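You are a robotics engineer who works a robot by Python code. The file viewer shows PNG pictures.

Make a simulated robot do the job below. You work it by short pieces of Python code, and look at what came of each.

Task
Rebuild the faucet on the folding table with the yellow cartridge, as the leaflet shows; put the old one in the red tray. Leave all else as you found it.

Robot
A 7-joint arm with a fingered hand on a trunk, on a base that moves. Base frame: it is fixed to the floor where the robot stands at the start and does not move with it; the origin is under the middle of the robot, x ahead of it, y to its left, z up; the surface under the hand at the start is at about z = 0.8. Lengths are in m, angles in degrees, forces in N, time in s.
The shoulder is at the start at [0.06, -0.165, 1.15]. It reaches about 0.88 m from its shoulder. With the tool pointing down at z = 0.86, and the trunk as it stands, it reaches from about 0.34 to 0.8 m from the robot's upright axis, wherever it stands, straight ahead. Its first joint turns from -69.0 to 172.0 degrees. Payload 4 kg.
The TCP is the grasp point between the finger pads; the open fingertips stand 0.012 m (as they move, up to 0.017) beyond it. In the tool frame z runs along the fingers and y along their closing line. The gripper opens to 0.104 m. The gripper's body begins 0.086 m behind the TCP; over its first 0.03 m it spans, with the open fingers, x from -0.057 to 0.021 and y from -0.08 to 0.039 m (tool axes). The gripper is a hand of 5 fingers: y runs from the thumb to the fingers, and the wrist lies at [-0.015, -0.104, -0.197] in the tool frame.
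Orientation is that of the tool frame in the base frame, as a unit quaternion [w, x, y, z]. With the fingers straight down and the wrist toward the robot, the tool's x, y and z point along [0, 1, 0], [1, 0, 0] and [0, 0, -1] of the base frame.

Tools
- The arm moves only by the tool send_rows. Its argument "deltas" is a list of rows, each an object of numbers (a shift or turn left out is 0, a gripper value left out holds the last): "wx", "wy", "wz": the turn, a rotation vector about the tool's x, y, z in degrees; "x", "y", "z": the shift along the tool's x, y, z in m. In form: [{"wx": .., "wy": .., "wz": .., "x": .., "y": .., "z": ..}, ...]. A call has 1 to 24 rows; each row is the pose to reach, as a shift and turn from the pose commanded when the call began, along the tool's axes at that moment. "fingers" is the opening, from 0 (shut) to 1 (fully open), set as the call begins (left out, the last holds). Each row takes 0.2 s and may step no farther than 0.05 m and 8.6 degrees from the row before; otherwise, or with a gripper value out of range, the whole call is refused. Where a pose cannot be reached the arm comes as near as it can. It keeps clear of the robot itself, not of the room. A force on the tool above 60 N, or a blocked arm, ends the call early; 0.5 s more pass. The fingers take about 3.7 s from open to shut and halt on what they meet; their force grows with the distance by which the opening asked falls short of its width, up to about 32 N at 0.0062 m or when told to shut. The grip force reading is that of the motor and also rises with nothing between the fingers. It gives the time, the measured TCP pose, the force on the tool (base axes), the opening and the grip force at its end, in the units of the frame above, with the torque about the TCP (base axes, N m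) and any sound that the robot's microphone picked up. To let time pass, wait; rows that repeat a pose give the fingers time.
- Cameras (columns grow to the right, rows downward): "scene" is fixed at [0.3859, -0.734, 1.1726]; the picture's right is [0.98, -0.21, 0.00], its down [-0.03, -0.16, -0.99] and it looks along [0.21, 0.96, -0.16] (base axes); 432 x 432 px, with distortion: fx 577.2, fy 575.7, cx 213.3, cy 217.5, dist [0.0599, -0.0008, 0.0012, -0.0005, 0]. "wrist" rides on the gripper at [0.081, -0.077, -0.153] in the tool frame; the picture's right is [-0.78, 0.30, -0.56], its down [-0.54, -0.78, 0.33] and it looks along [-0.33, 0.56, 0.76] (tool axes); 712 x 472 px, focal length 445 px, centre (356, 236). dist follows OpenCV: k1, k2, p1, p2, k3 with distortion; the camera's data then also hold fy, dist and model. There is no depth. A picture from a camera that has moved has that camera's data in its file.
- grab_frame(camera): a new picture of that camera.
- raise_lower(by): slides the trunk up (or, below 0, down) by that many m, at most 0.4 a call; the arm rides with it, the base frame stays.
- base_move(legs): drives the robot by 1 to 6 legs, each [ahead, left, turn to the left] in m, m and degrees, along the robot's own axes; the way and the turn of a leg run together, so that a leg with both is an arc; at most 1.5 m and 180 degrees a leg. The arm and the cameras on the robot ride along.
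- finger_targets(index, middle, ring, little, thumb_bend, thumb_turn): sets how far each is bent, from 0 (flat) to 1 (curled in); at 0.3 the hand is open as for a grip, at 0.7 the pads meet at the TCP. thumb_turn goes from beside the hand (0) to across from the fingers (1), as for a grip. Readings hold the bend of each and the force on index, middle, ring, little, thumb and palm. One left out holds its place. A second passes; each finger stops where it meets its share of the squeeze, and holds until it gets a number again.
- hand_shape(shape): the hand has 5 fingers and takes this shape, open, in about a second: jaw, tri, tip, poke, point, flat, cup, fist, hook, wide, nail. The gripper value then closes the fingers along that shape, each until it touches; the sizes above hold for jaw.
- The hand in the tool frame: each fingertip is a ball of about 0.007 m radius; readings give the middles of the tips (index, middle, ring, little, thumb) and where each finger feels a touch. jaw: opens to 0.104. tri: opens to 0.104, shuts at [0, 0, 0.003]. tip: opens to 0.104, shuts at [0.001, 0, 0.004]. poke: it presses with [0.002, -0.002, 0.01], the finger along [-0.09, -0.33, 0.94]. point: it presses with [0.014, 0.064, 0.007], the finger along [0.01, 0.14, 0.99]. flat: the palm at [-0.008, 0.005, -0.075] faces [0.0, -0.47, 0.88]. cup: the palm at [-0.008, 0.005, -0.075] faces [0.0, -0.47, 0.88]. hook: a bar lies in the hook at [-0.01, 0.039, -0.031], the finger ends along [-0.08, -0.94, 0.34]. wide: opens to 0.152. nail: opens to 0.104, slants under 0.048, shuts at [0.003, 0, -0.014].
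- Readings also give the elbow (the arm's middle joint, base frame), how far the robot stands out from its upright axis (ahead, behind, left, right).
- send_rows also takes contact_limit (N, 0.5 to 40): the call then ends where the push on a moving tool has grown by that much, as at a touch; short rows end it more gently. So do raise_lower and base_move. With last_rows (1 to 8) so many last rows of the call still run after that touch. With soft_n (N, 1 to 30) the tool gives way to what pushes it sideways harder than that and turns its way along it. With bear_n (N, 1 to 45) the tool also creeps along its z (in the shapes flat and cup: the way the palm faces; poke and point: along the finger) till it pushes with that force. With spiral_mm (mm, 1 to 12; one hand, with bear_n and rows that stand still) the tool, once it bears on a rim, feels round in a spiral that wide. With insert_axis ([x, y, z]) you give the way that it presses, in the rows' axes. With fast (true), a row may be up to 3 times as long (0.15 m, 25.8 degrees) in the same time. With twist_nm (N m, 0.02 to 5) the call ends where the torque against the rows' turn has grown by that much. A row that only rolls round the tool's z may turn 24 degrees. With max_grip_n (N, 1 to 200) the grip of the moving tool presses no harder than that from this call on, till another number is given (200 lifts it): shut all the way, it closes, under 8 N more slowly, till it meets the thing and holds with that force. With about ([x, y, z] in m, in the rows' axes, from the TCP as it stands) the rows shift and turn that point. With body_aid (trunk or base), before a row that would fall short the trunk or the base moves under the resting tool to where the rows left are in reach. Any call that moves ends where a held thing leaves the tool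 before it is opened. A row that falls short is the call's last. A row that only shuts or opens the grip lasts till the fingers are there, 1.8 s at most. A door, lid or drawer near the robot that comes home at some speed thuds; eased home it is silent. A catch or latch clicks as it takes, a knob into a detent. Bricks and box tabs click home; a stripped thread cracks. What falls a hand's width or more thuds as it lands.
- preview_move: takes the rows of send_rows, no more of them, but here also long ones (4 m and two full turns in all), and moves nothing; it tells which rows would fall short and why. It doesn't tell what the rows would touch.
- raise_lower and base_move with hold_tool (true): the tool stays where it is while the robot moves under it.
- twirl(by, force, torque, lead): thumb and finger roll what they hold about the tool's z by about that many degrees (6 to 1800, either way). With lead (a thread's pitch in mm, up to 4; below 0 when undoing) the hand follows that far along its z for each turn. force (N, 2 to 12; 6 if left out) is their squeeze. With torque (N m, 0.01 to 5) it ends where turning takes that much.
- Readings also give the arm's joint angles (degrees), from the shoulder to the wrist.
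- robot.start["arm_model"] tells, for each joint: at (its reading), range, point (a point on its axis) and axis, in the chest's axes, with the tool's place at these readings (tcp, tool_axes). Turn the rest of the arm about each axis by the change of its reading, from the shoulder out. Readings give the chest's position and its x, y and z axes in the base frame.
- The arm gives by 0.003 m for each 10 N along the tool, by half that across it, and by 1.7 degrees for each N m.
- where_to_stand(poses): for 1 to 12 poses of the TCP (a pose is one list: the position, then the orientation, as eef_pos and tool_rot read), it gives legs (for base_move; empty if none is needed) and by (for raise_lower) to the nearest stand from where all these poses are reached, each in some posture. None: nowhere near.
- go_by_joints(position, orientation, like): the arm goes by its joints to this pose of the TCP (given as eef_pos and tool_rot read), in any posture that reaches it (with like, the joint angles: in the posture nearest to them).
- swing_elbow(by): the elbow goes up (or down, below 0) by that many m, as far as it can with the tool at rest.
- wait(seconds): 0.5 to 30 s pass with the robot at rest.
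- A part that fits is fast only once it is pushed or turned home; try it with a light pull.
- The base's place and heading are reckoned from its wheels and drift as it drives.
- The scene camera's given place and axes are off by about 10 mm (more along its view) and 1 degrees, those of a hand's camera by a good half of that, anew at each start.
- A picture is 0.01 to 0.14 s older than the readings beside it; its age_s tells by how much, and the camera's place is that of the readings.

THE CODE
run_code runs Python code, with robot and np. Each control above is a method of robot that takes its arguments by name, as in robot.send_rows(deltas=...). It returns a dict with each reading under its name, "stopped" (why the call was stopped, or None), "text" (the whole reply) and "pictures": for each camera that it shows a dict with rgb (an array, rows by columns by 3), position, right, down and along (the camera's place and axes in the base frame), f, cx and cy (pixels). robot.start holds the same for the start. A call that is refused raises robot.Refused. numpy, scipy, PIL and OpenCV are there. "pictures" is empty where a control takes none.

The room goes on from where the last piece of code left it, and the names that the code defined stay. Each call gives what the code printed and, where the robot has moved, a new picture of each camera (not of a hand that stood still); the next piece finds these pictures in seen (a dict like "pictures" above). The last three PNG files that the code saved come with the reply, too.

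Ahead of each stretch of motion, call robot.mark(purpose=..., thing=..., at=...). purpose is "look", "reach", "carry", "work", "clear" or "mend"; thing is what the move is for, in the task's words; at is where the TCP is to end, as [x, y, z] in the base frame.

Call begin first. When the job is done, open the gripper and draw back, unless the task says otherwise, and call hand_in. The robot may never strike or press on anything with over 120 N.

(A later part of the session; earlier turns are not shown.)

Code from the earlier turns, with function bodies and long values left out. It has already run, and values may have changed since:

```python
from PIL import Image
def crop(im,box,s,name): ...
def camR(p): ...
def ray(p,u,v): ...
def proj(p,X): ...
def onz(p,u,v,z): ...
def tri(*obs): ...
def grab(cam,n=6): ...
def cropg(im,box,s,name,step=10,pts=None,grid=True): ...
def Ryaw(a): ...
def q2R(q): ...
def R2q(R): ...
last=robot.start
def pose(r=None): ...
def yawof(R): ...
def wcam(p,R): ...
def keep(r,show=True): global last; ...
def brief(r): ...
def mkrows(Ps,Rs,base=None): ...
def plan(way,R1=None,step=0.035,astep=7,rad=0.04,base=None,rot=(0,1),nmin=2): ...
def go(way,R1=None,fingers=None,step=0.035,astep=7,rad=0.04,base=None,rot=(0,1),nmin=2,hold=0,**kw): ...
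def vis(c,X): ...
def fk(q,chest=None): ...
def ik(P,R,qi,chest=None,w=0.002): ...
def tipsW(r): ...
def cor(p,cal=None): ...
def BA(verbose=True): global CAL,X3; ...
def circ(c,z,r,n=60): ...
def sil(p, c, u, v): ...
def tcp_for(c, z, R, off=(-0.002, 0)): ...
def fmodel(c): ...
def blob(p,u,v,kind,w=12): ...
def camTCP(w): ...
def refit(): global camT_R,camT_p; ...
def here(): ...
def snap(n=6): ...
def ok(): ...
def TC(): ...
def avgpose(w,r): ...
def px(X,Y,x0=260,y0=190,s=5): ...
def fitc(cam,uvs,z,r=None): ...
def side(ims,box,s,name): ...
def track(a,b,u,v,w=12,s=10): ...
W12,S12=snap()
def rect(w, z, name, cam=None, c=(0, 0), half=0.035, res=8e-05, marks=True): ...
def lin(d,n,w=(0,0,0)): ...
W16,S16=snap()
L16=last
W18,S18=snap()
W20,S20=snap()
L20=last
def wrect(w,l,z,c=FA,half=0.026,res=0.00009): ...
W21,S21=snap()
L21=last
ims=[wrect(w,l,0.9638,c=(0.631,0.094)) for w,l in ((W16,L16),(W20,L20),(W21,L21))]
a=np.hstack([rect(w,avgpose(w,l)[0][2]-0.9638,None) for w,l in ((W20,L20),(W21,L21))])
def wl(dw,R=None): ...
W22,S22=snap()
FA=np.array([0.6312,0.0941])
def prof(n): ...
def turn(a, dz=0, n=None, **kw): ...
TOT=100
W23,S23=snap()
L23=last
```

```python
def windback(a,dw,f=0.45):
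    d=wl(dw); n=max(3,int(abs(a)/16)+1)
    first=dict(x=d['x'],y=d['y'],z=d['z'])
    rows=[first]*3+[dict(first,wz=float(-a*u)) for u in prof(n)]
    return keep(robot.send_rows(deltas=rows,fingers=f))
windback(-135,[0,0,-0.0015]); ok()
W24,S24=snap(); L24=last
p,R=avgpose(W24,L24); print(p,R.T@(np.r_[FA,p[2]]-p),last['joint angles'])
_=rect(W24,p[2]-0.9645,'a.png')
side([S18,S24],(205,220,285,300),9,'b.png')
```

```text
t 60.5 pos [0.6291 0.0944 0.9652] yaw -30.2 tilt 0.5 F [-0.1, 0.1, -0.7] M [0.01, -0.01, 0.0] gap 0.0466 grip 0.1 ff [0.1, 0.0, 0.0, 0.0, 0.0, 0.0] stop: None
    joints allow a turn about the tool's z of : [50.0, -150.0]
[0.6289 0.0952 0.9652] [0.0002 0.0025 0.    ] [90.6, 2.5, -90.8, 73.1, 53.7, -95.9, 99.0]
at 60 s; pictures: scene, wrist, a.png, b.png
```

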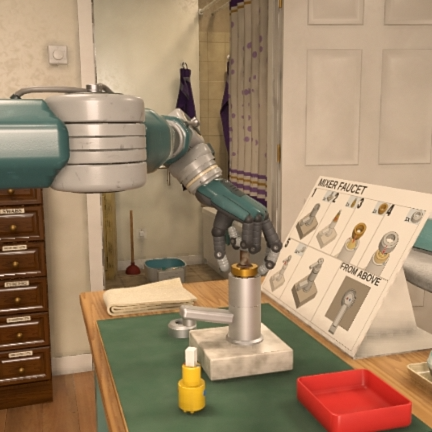

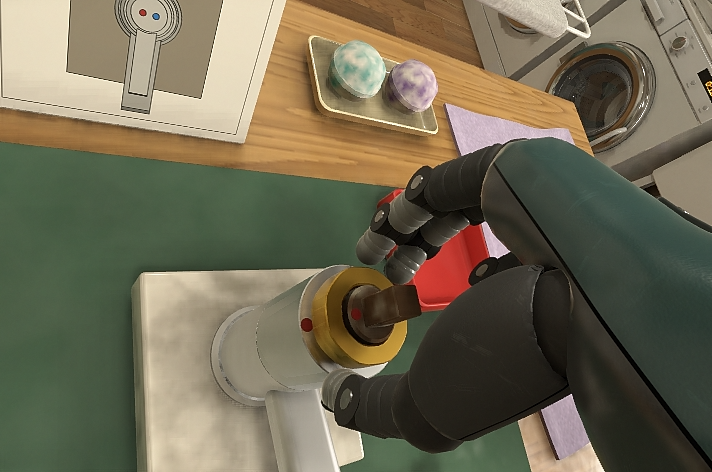

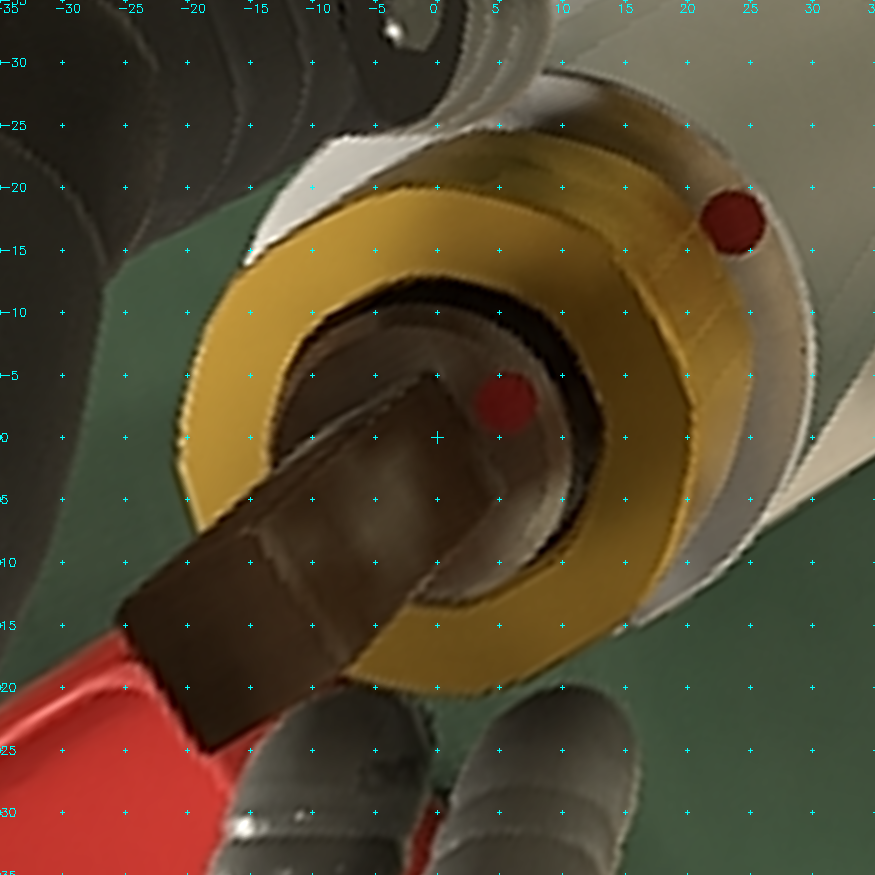

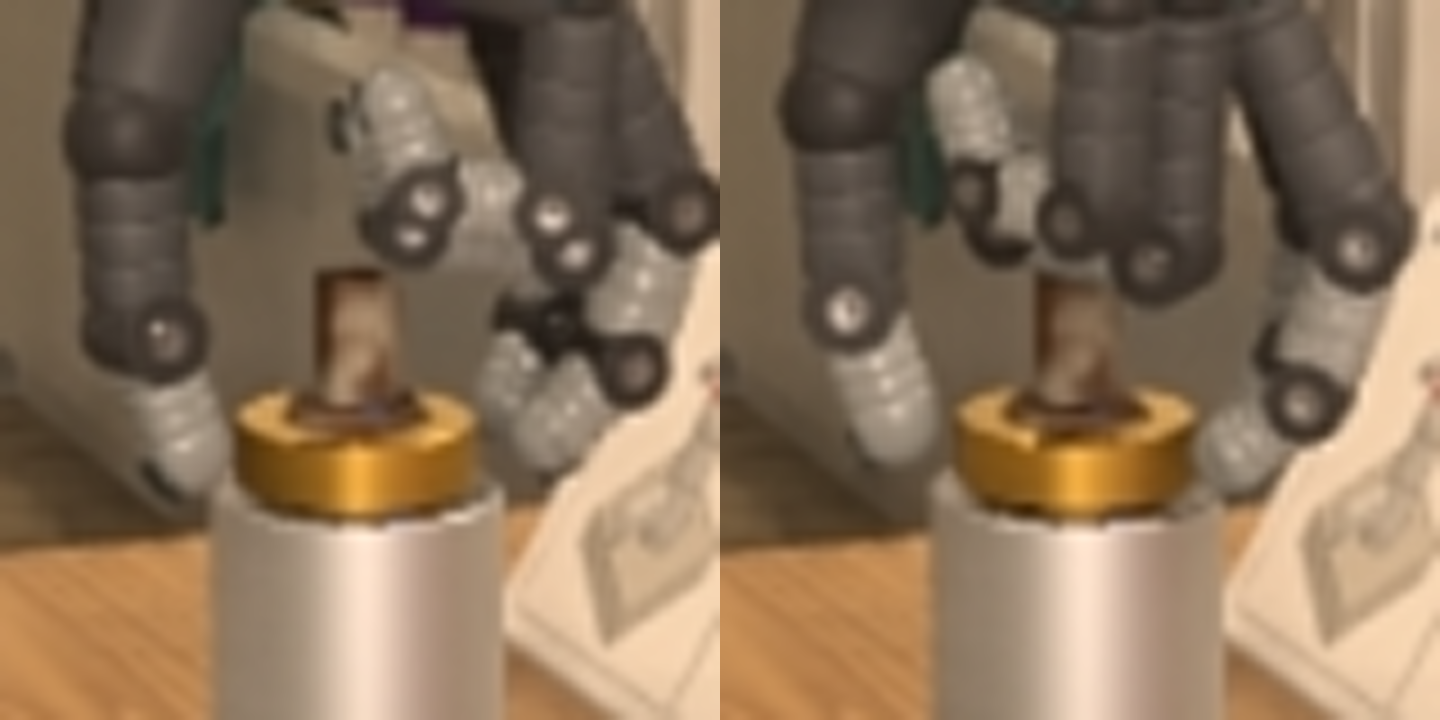

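```python
keep(robot.send_rows(deltas=[dict(y=0.0005,z=0.0008)]*4,fingers=0.28,max_grip_n=10))
turn(135,0.003,twist_nm=0.4); ok(); TOT+=135
W25,S25=snap(); L25=last
print(avgpose(W25,L25)[0])
side([W23,W25],(260,190,480,430),4,'a.png'); side([S23,S25],(205,220,285,300),9,'b.png')
```

```text
t 62.6 pos [0.6303 0.095  0.9633] yaw -30.1 tilt 0.3 F [0.0, 0.3, 0.2] M [-0.01, 0.02, 0.0] gap 0.0364 grip 9.7 ff [5.2, 4.0, 0.0, 0.0, 9.2, 0.1] stop: None
    mean force : [-0.28, 0.25, -0.28]
    touch : [[0.0077, 0.0182, 0.004], [-0.0072, 0.0191, 0.0035], None, None, [0.001, -0.0205, 0.0024]]
    joints allow a turn about the tool's z of : [50.0, -150.0]
t 65.3 pos [0.6315 0.0937 0.9658] yaw 105.3 tilt 0.3 F [2.4, 1.8, -4.8] M [0.01, -0.01, -0.04] gap 0.0358 grip 9.9 ff [5.6, 4.9, 0.1, 0.1, 8.0, 0.1] stop: None
    touch : [[0.0078, 0.0201, 0.0039], [-0.0076, 0.0197, 0.0033], None, None, [0.0001, -0.02, 0.0026]]
    joints allow a turn about the tool's z of : [190.0, -10.0]
[0.631  0.0937 0.9651]
at 65 s; pictures: scene, wrist, a.png, b.png
```

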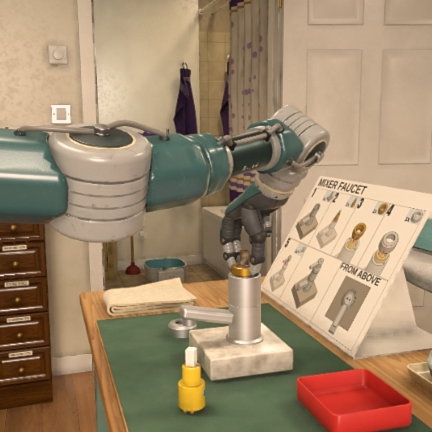

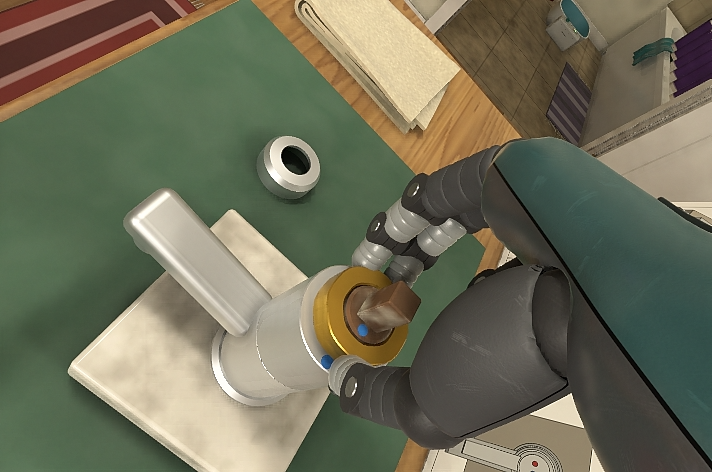

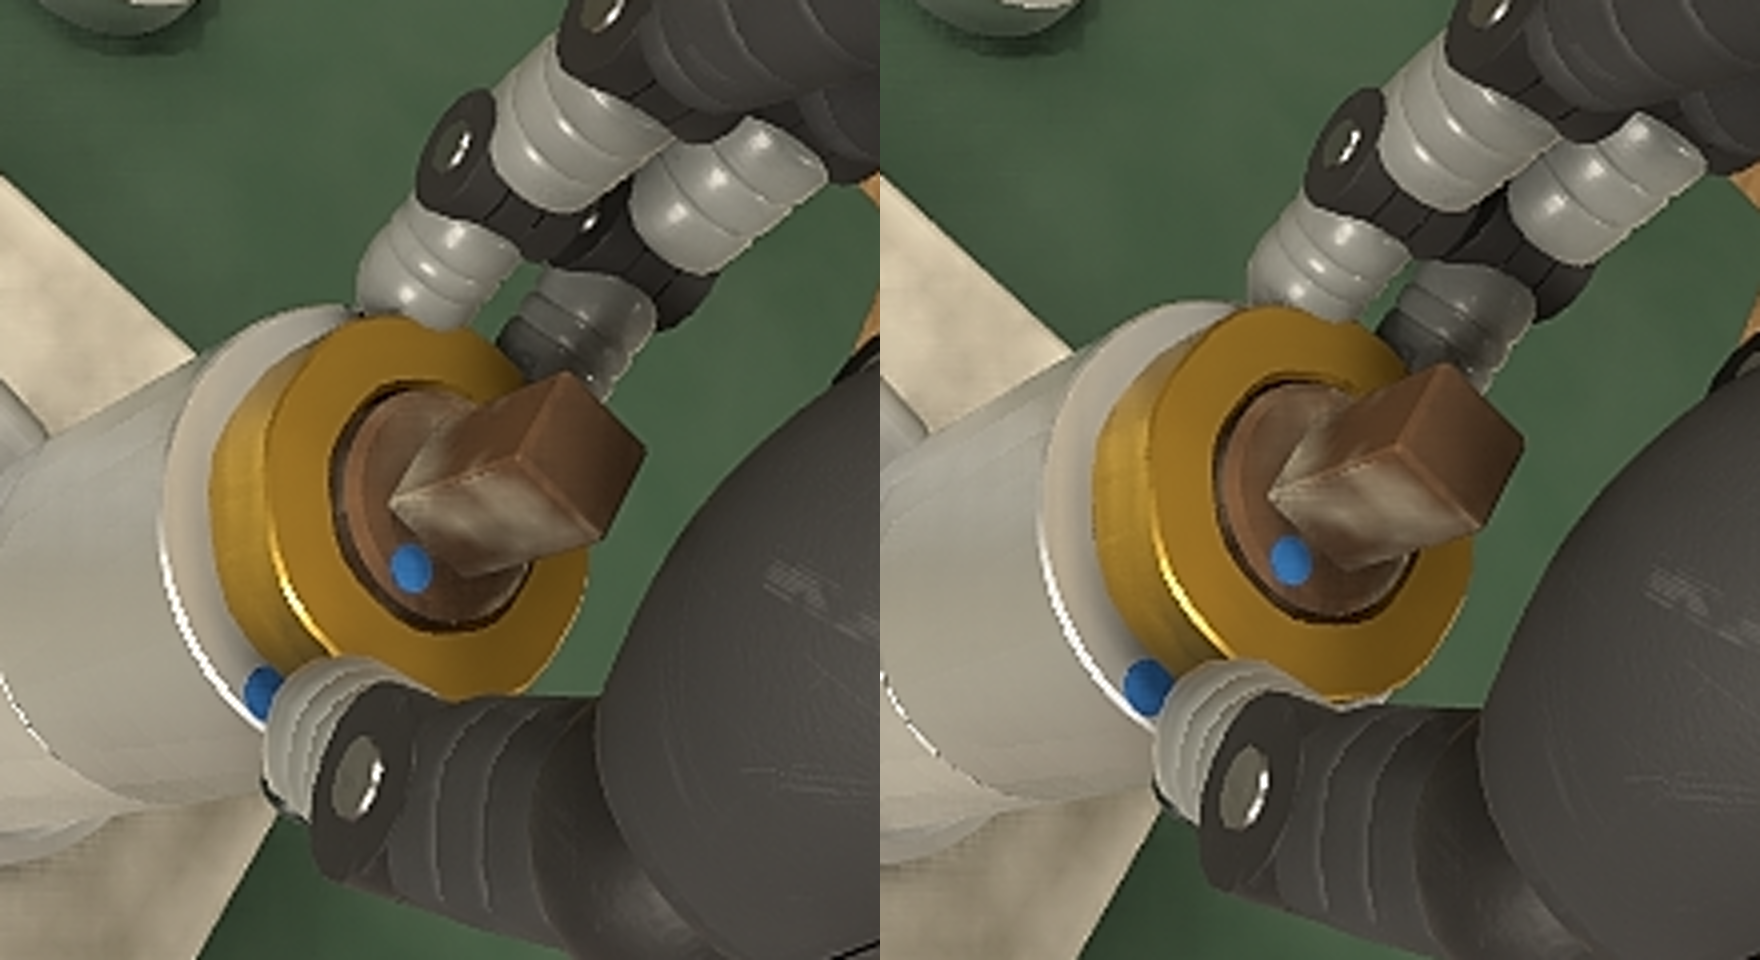

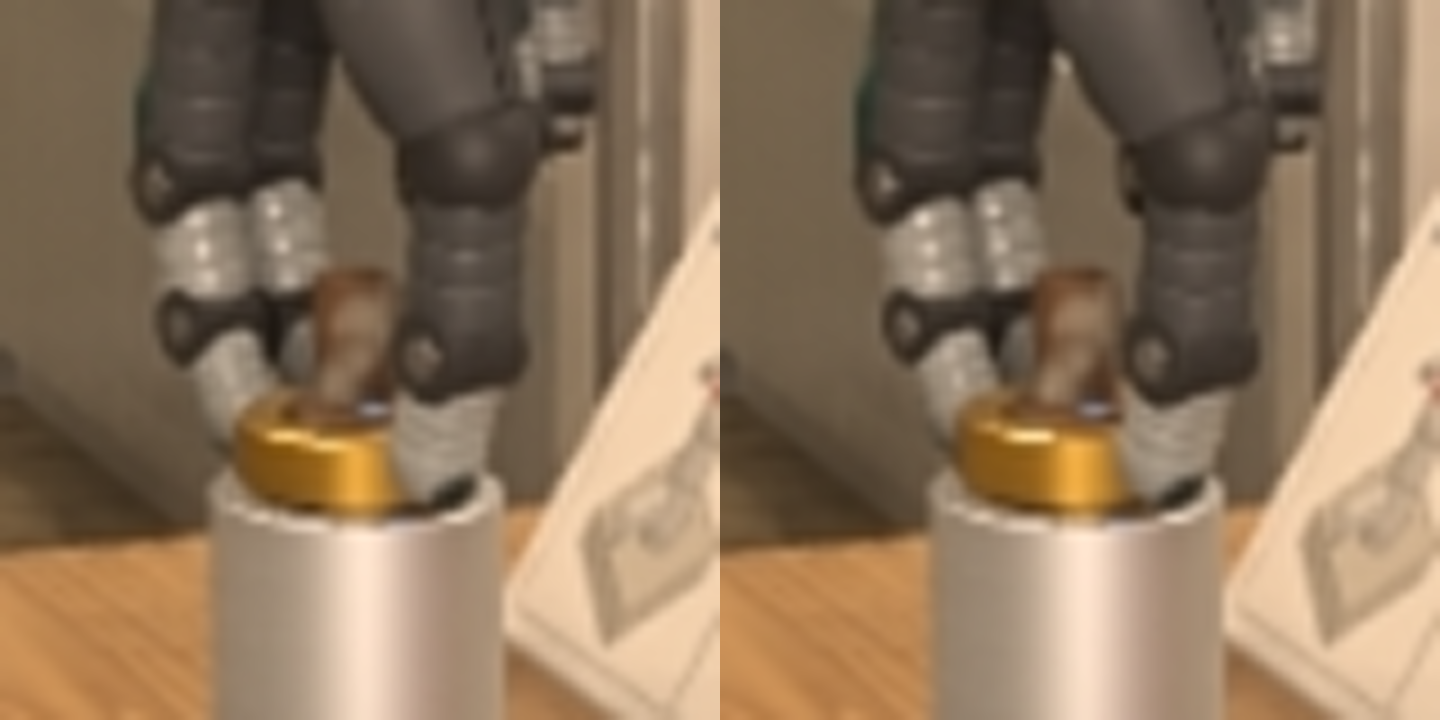

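```python
windback(-135,[0.0005,0,-0.0025]); ok()
W26,S26=snap(12); L26=last
p,R=avgpose(W26,L26); print(p,R.T@(np.r_[FA,p[2]]-p))
def nuttop(s):
    a=s['rgb'][258:273,232:238]; y=(a[...,0]-a[...,2]).mean(1); return y.round()
for s in (S12,S18,S24,S26): print(nuttop(s))
a=np.hstack([rect(w,0.0005,None) for w in (W24,W26)]); Image.fromarray(a).save('a.png')
side([S18,S24,S26],(220,240,270,290),12,'b.png')
```

```text
t 68.1 pos [0.6303 0.0951 0.9655] yaw -30.1 tilt 0.6 F [-0.2, 0.1, 0.1] M [0.02, 0.01, -0.01] gap 0.0462 grip 0.1 ff [0.0, 0.0, 0.0, 0.1, 0.0, 0.0] stop: None
    joints allow a turn about the tool's z of : [50.0, -150.0]
[0.6316 0.0945 0.9657] [-0.0005 -0.0001 -0.    ]
[ 35.  35.  35.  37.  45.  63.  86. 105. 115. 121. 121. 113. 103.  98.  95.]
[ 34.  34.  34.  35.  42.  58.  80.  97. 104. 105. 100.  93.  87.  85.  83.]
[ 35.  35.  35.  37.  46.  63.  82.  95. 102. 105. 106. 104. 101.  99.  96.]
[ 35.  35.  36.  41.  54.  74.  91. 100. 103. 104. 104. 102. 101.  99.  96.]
at 68 s; pictures: scene, wrist, a.png, b.png
```

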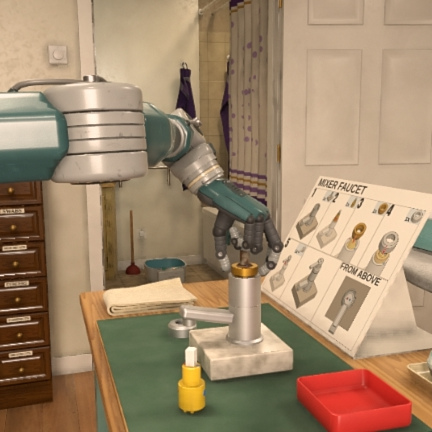

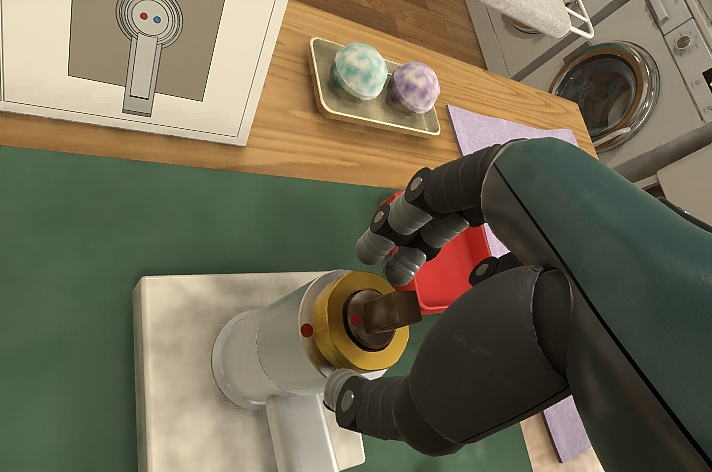

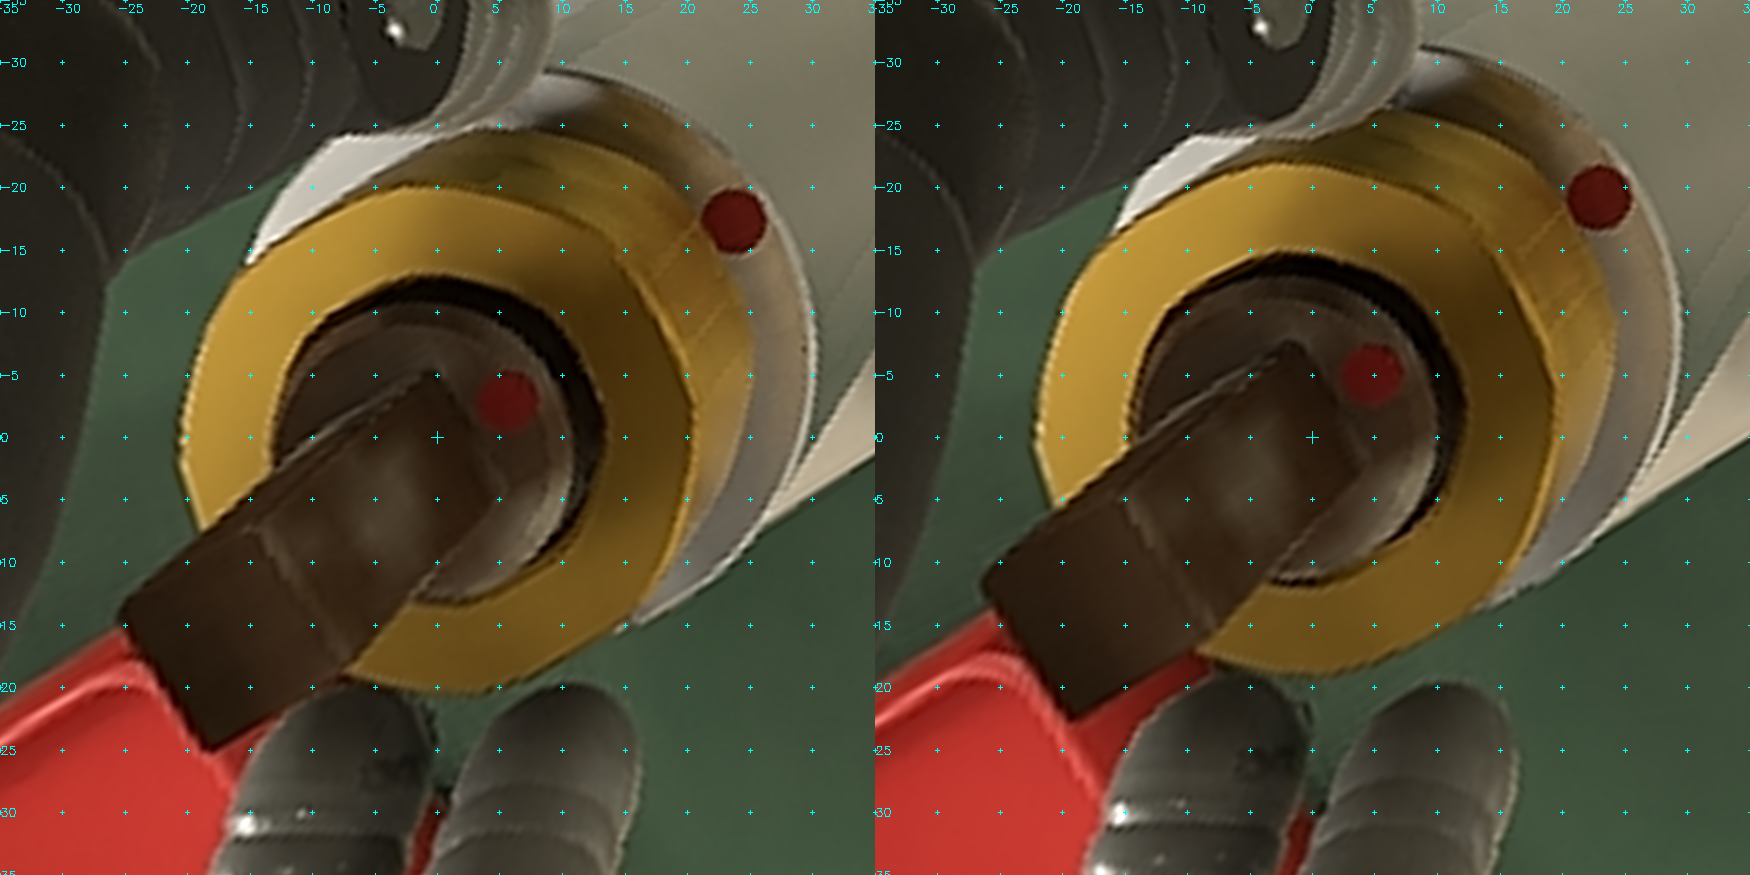

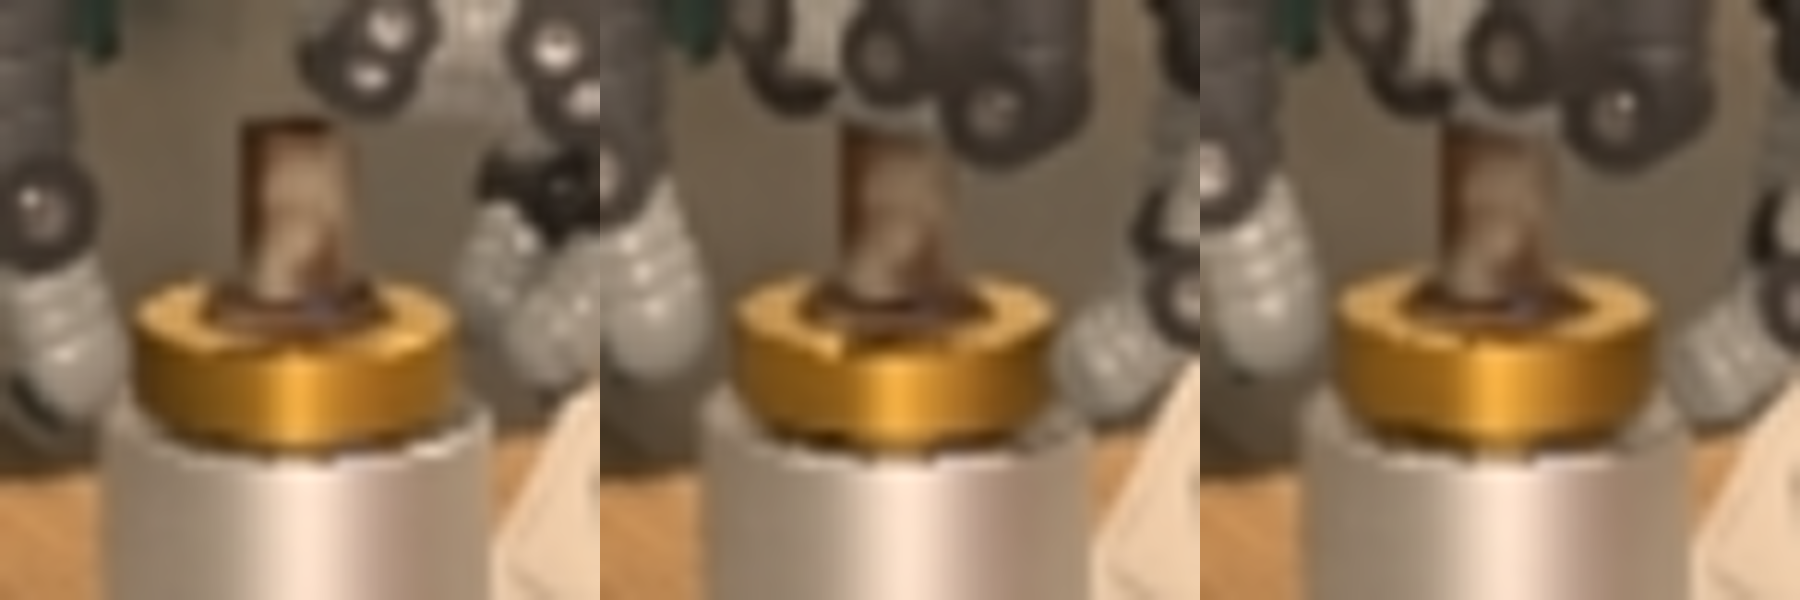

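```python
ref=onz(TC(),*blob(W24,307,325,'r',10),0.0145)
def off30(w,l):
    z=avgpose(w,l)[0][2]-0.9507
    pr=proj(TC(),[ref[0],ref[1],z])
    return (onz(TC(),*blob(w,pr[0],pr[1],'r',13),z)-ref)[:2]
o=off30(W26,L26); print(ref,o)
keep(robot.send_rows(deltas=[dict(x=-0.0005,y=-0.0008,z=0.0005)]*3,fingers=0.28,max_grip_n=10))
turn(135,0.0027,twist_nm=0.4); ok(); TOT+=135
W27,S27=snap(); L27=last
print(avgpose(W27,L27)[0],TOT)
side([W25,W27],(260,190,480,430),4,'a.png'); side([S25,S27],(205,220,285,300),9,'b.png')
```

```text
[ 0.0183 -0.0116  0.0145] [-0.0011 -0.0018]
t 69.1 pos [0.6305 0.0939 0.9653] yaw -29.9 tilt 0.3 F [-0.8, 0.5, -0.2] M [0.04, 0.04, 0.01] gap 0.0372 grip 7.6 ff [3.4, 1.9, 0.0, 0.0, 5.8, 0.0] stop: None
    mean force : [-0.23, 0.12, 0.03]
    touch : [[0.0066, 0.0201, 0.0036], [-0.0065, 0.0186, 0.0029], None, None, [0.0001, -0.0207, 0.0027]]
    joints allow a turn about the tool's z of : [50.0, -150.0]
t 71.6 pos [0.6311 0.0945 0.9656] yaw 104.6 tilt 0.3 F [2.6, 1.4, -2.2] M [0.04, 0.01, -0.02] gap 0.0337 grip 9.8 ff [4.9, 5.1, 0.1, 0.0, 8.6, 0.0] stop: None
    touch : [[0.0064, 0.0195, 0.0043], [-0.0073, 0.0202, 0.0045], None, None, [-0.0007, -0.0201, 0.0029]]
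    joints allow a turn about the tool's z of : [190.0, -10.0]
[0.6312 0.0947 0.9657] 370
at 72 s; pictures: scene, wrist, a.png, b.png
```

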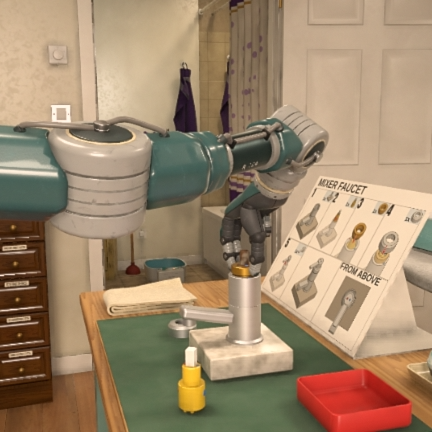

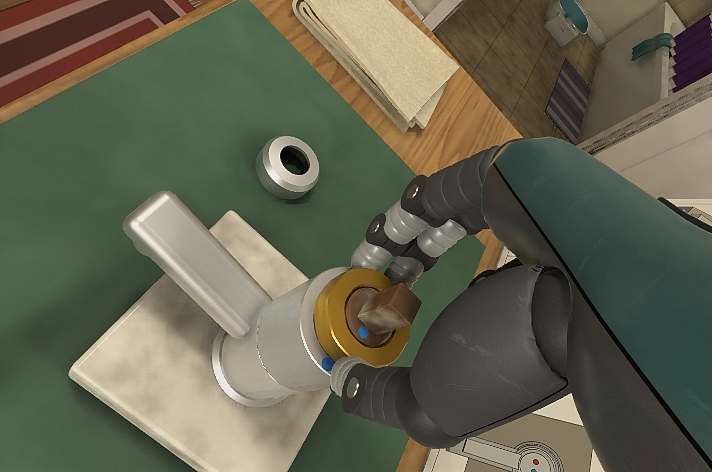

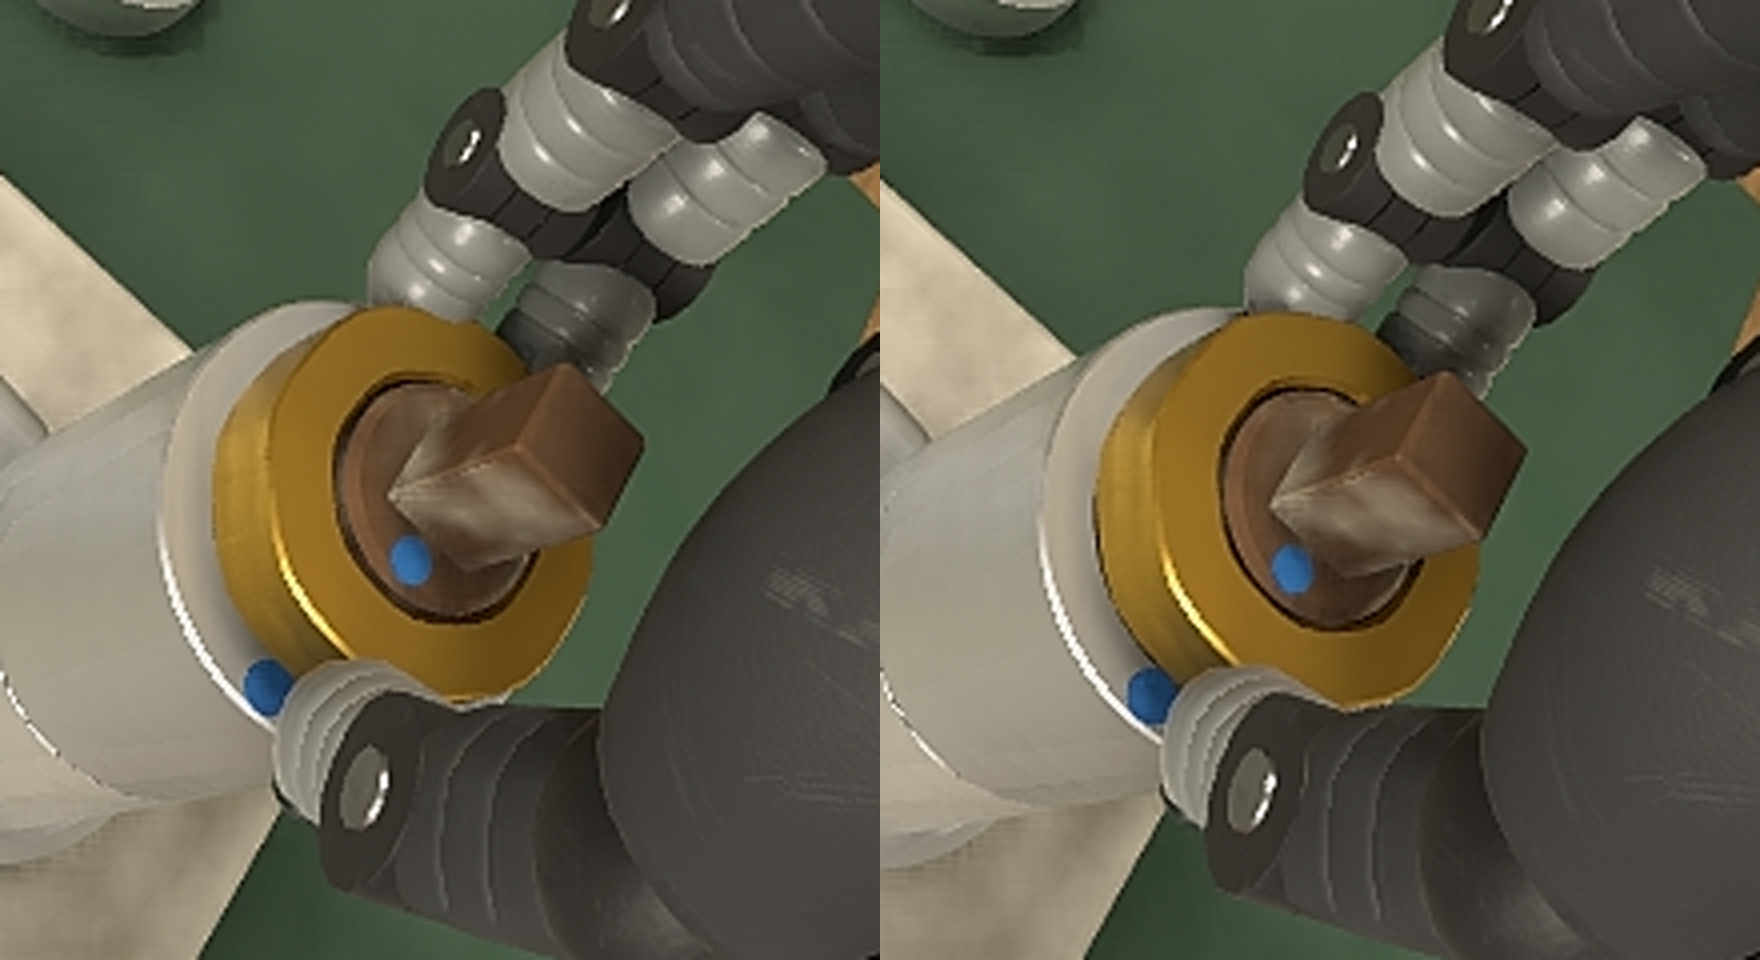

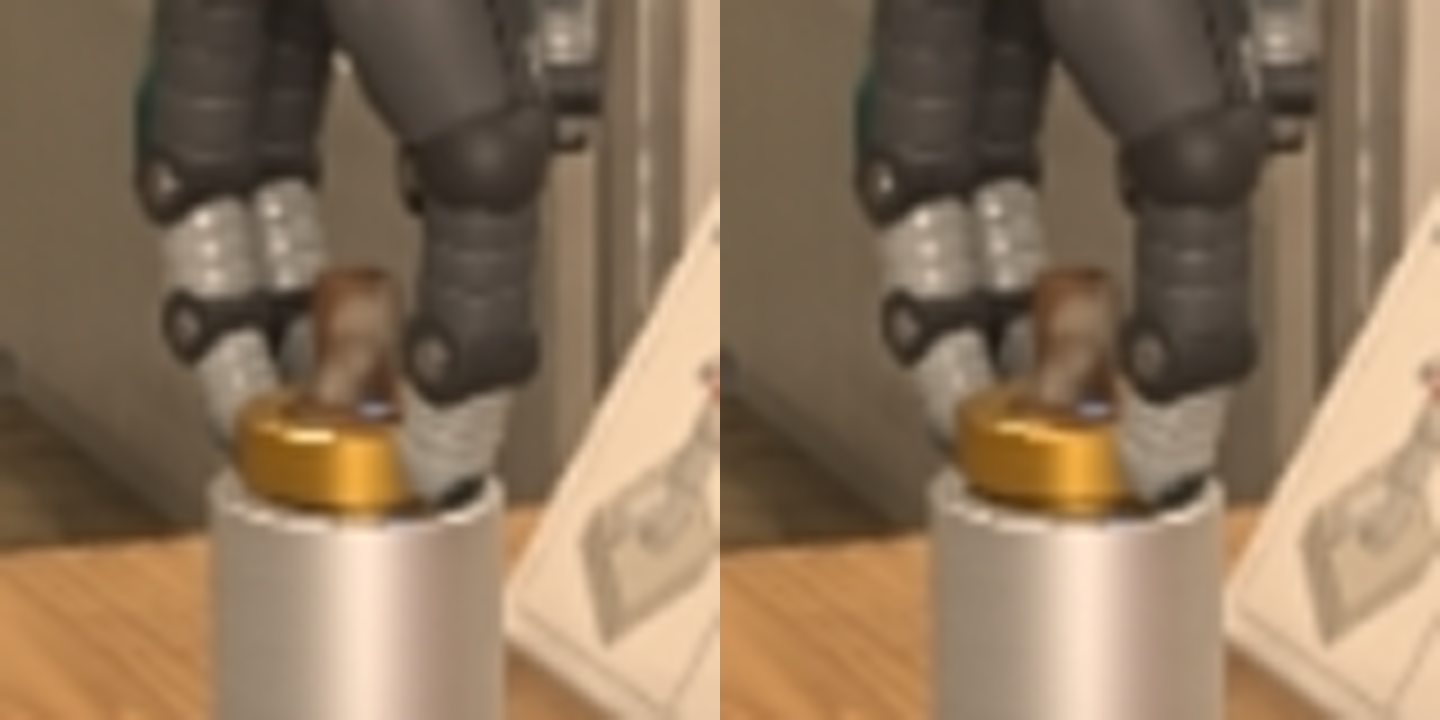

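```python
keep(robot.send_rows(deltas=[wl([0.0008,0.0003,z]) for z in (0.0008,0.0016,0.0024,0.0032,0.0045,0.006)],contact_limit=4))
W28,S28=snap(); L28=last
print(avgpose(W28,L28)[0],TOT)
side([W27,W28],(260,190,480,430),4,'a.png'); side([S27,S28],(205,220,285,300),9,'b.png')
```

```text
t 73.2 pos [0.631  0.0944 0.9659] yaw 104.8 tilt 0.2 F [2.3, 1.5, -1.0] M [-0.02, -0.02, -0.02] gap 0.0337 grip 9.5 ff [5.2, 5.0, 0.0, 0.0, 8.6, 0.0] stop: stopped in row 5: the force on the tool changed by as much as was asked; the commanded pose now lies on the row's line, as far along as the tool got
    touch : [[0.006, 0.0204, 0.0045], [-0.0073, 0.0199, 0.0041], None, None, [-0.0015, -0.02, 0.0037]]
    joints allow a turn about the tool's z of : [190.0, -10.0]
    stopped in row 5 : the force on the tool changed by as much as was asked; the commanded pose now lies on the row's line, as far along as the tool got
[0.6309 0.0947 0.9667] 370
at 73 s; pictures: scene, wrist, a.png, b.png
```

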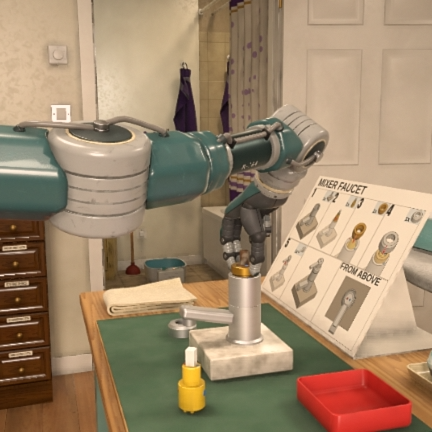

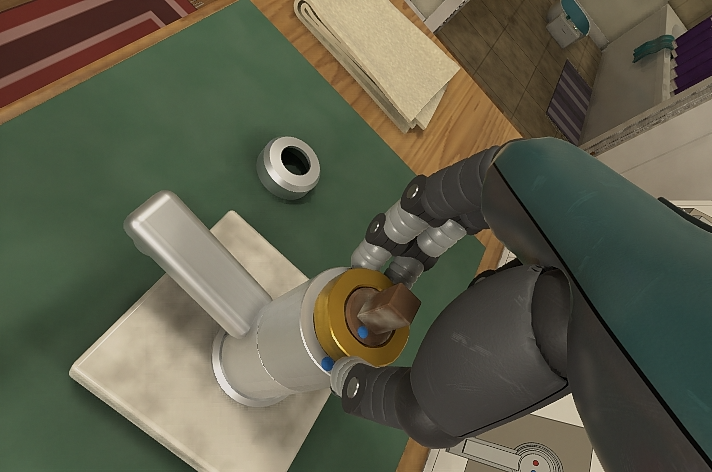

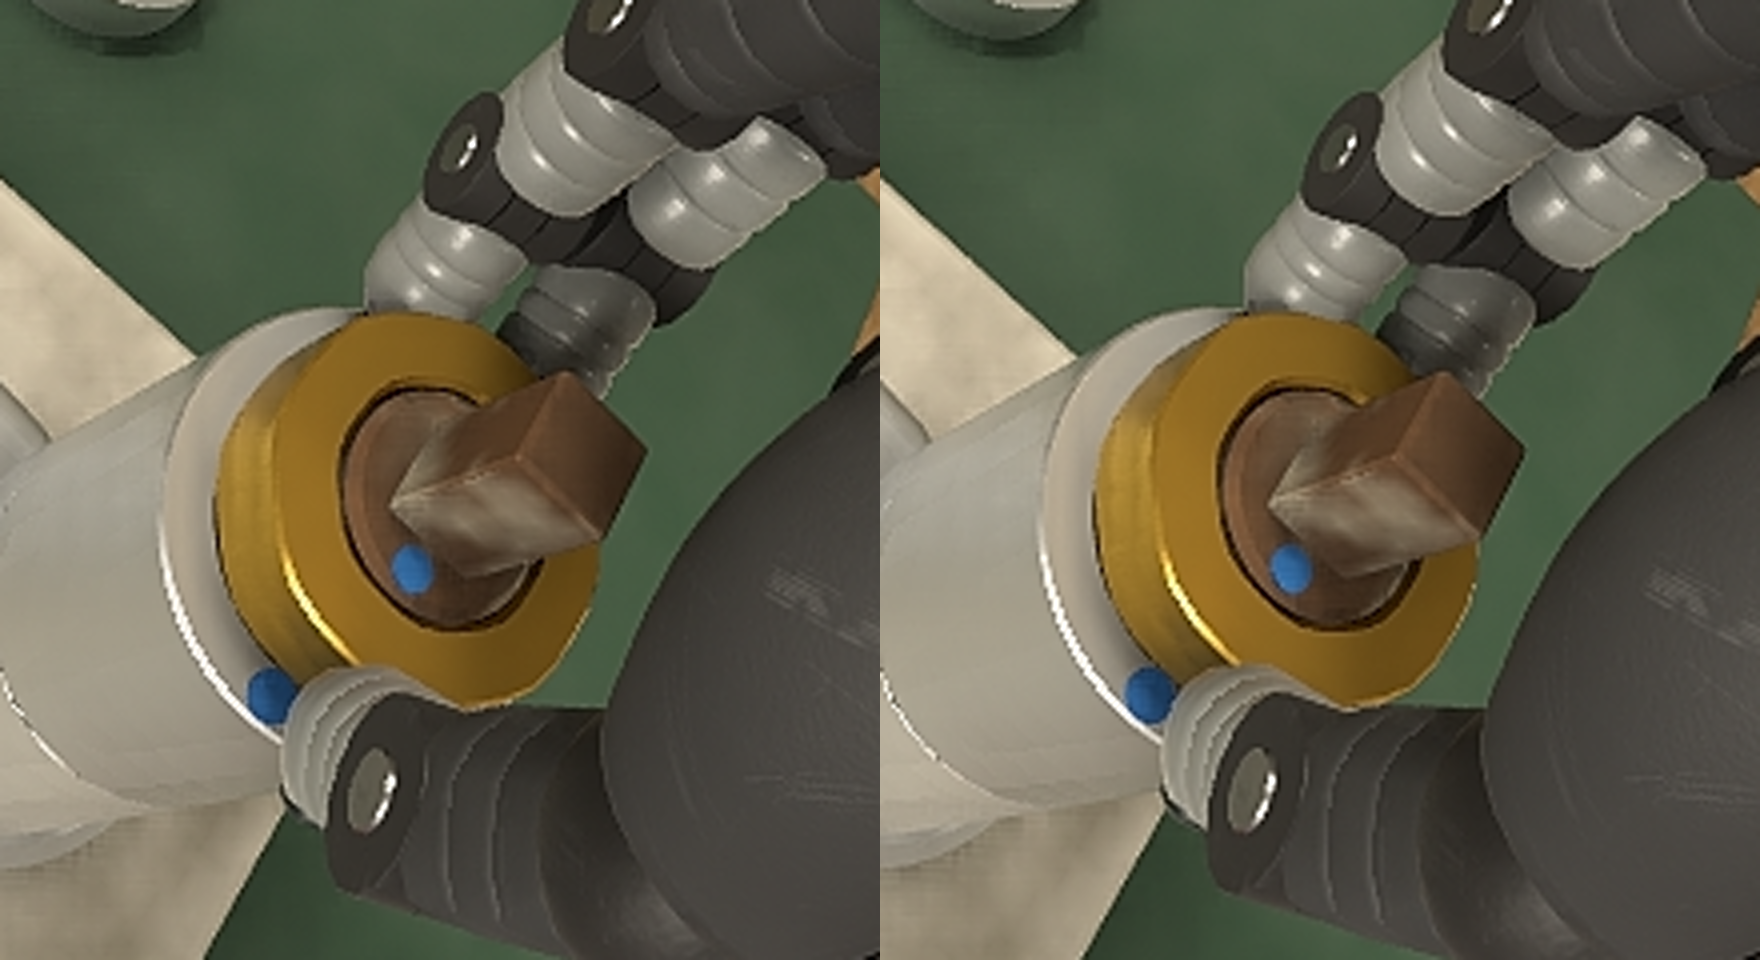

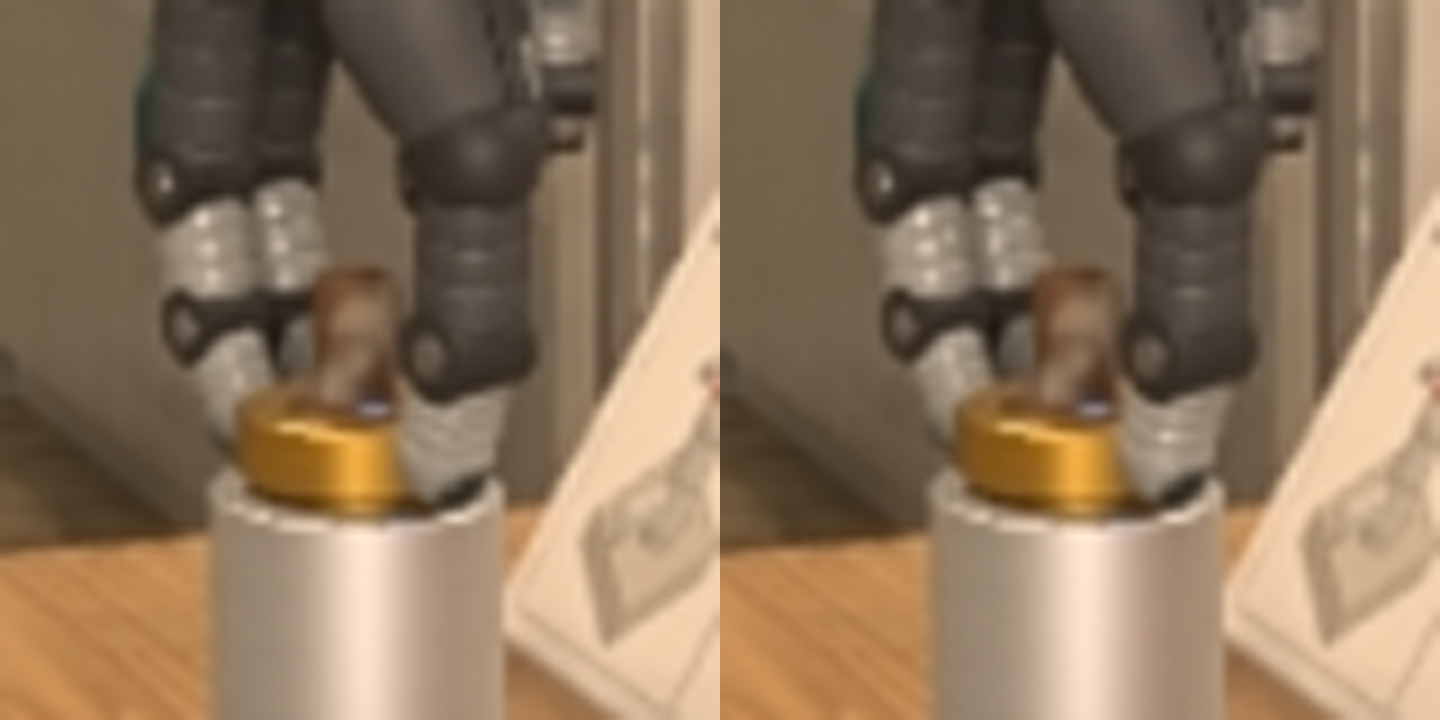

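```python
def stroke(dz0):
    global TOT,Wa,Sa,La,Wb,Sb,Lb
    windback(-135,[0,0,dz0]); ok()
    Wa,Sa=snap(); La=last
    o=off30(Wa,La); z=avgpose(Wa,La)[0][2]; zt=0.9635+TOT/360*0.0018
    print('off',o,'z',z,zt,nuttop(Sa)); assert np.abs(o).max()<0.004
    keep(robot.send_rows(deltas=[dict(x=float(0.6*o[0]),y=float(0.6*o[1]),z=float(0.7*(z-zt)))]*3,fingers=0.28,max_grip_n=10))
    us=prof(11)
    keep(robot.send_rows(deltas=[dict(wz=float(-135*u),z=float(-0.001*u-0.0027*u**3)) for u in us],twist_nm=0.4)); ok(); TOT+=135
    Wb,Sb=snap(); Lb=last; print('end',avgpose(Wb,Lb)[0],TOT)
    return last['force'][2]
f=stroke(-0.0008)
if f<-3.2: f=stroke(-0.003)
side([W28,Wb],(260,190,480,430),4,'a.png'); side([S28,Sb],(205,220,285,300),9,'b.png')
```

```text
t 76.8 pos [0.6309 0.0935 0.9667] yaw -30.0 tilt 0.3 F [0.0, -0.4, 0.0] M [-0.01, 0.03, 0.0] gap 0.0474 grip 0.1 ff [0.0, 0.0, 0.0, 0.0, 0.0, 0.0] stop: None
    joints allow a turn about the tool's z of : [50.0, -150.0]
off [-0.0013 -0.0012] z 0.9667529970203745 0.96535 [ 34.  34.  37.  46.  65.  86.  99. 104. 103. 100.  99.  99.  99.  97.  94.]
t 78.0 pos [0.6287 0.095  0.9645] yaw -30.0 tilt 0.1 F [-1.6, 0.9, -0.1] M [0.0, 0.04, -0.01] gap 0.0364 grip 10.0 ff [3.3, 2.6, 0.0, 0.0, 8.0, 0.1] stop: None
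    mean force : [-0.76, 0.51, 0.5]
    touch : [[0.0067, 0.0193, 0.0052], [-0.0068, 0.0186, 0.0036], None, None, [0.0005, -0.0207, 0.0031]]
    joints allow a turn about the tool's z of : [50.0, -150.0]
t 80.5 pos [0.6329 0.0949 0.9678] yaw 104.6 tilt 0.4 F [1.3, 0.3, -5.6] M [-0.03, -0.01, -0.04] gap 0.0356 grip 9.5 ff [4.5, 4.6, 0.0, 0.1, 8.1, 0.1] stop: None
    touch : [[0.0078, 0.0204, 0.0044], [-0.0067, 0.0199, 0.0043], None, None, [0.001, -0.0189, 0.0027]]
    joints allow a turn about the tool's z of : [190.0, -10.0]
end [0.632  0.0944 0.9675] 505
t 83.4 pos [0.6286 0.0935 0.9664] yaw -30.3 tilt 0.3 F [0.1, -0.3, 0.2] M [-0.02, 0.02, -0.02] gap 0.0463 grip 0.0 ff [0.0, 0.0, 0.1, 0.0, 0.0, 0.0] stop: None
    joints allow a turn about the tool's z of : [50.0, -150.0]
off [0.     0.0006] z 0.9663044752990185 0.966025 [ 34.  36.  41.  55.  78.  98. 107. 109. 107. 104. 102. 101. 100.  98.  95.]
t 85.1 pos [0.6302 0.0938 0.9649] yaw -30.0 tilt 0.2 F [-1.4, 0.5, -0.1] M [-0.04, -0.01, -0.02] gap 0.0342 grip 10.1 ff [4.8, 4.2, 0.0, 0.0, 9.5, 0.0] stop: None
    mean force : [-0.63, 1.04, 0.52]
    touch : [[0.0063, 0.0198, 0.0041], [-0.0068, 0.019, 0.0046], None, None, [-0.0005, -0.0209, 0.0029]]
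    joints allow a turn about the tool's z of : [50.0, -150.0]
t 87.9 pos [0.63   0.0943 0.967 ] yaw 105.1 tilt 0.2 F [2.8, 3.9, -4.4] M [0.03, 0.0, -0.02] gap 0.0335 grip 9.9 ff [4.9, 5.8, 0.0, 0.0, 7.9, 0.0] stop: None
    touch : [[0.0059, 0.0218, 0.0051], [-0.0071, 0.0213, 0.004], None, None, [-0.002, -0.0194, 0.0032]]
    joints allow a turn about the tool's z of : [190.0, -10.0]
end [0.6306 0.0937 0.9669] 640
at 88 s; pictures: scene, wrist, a.png, b.png
```

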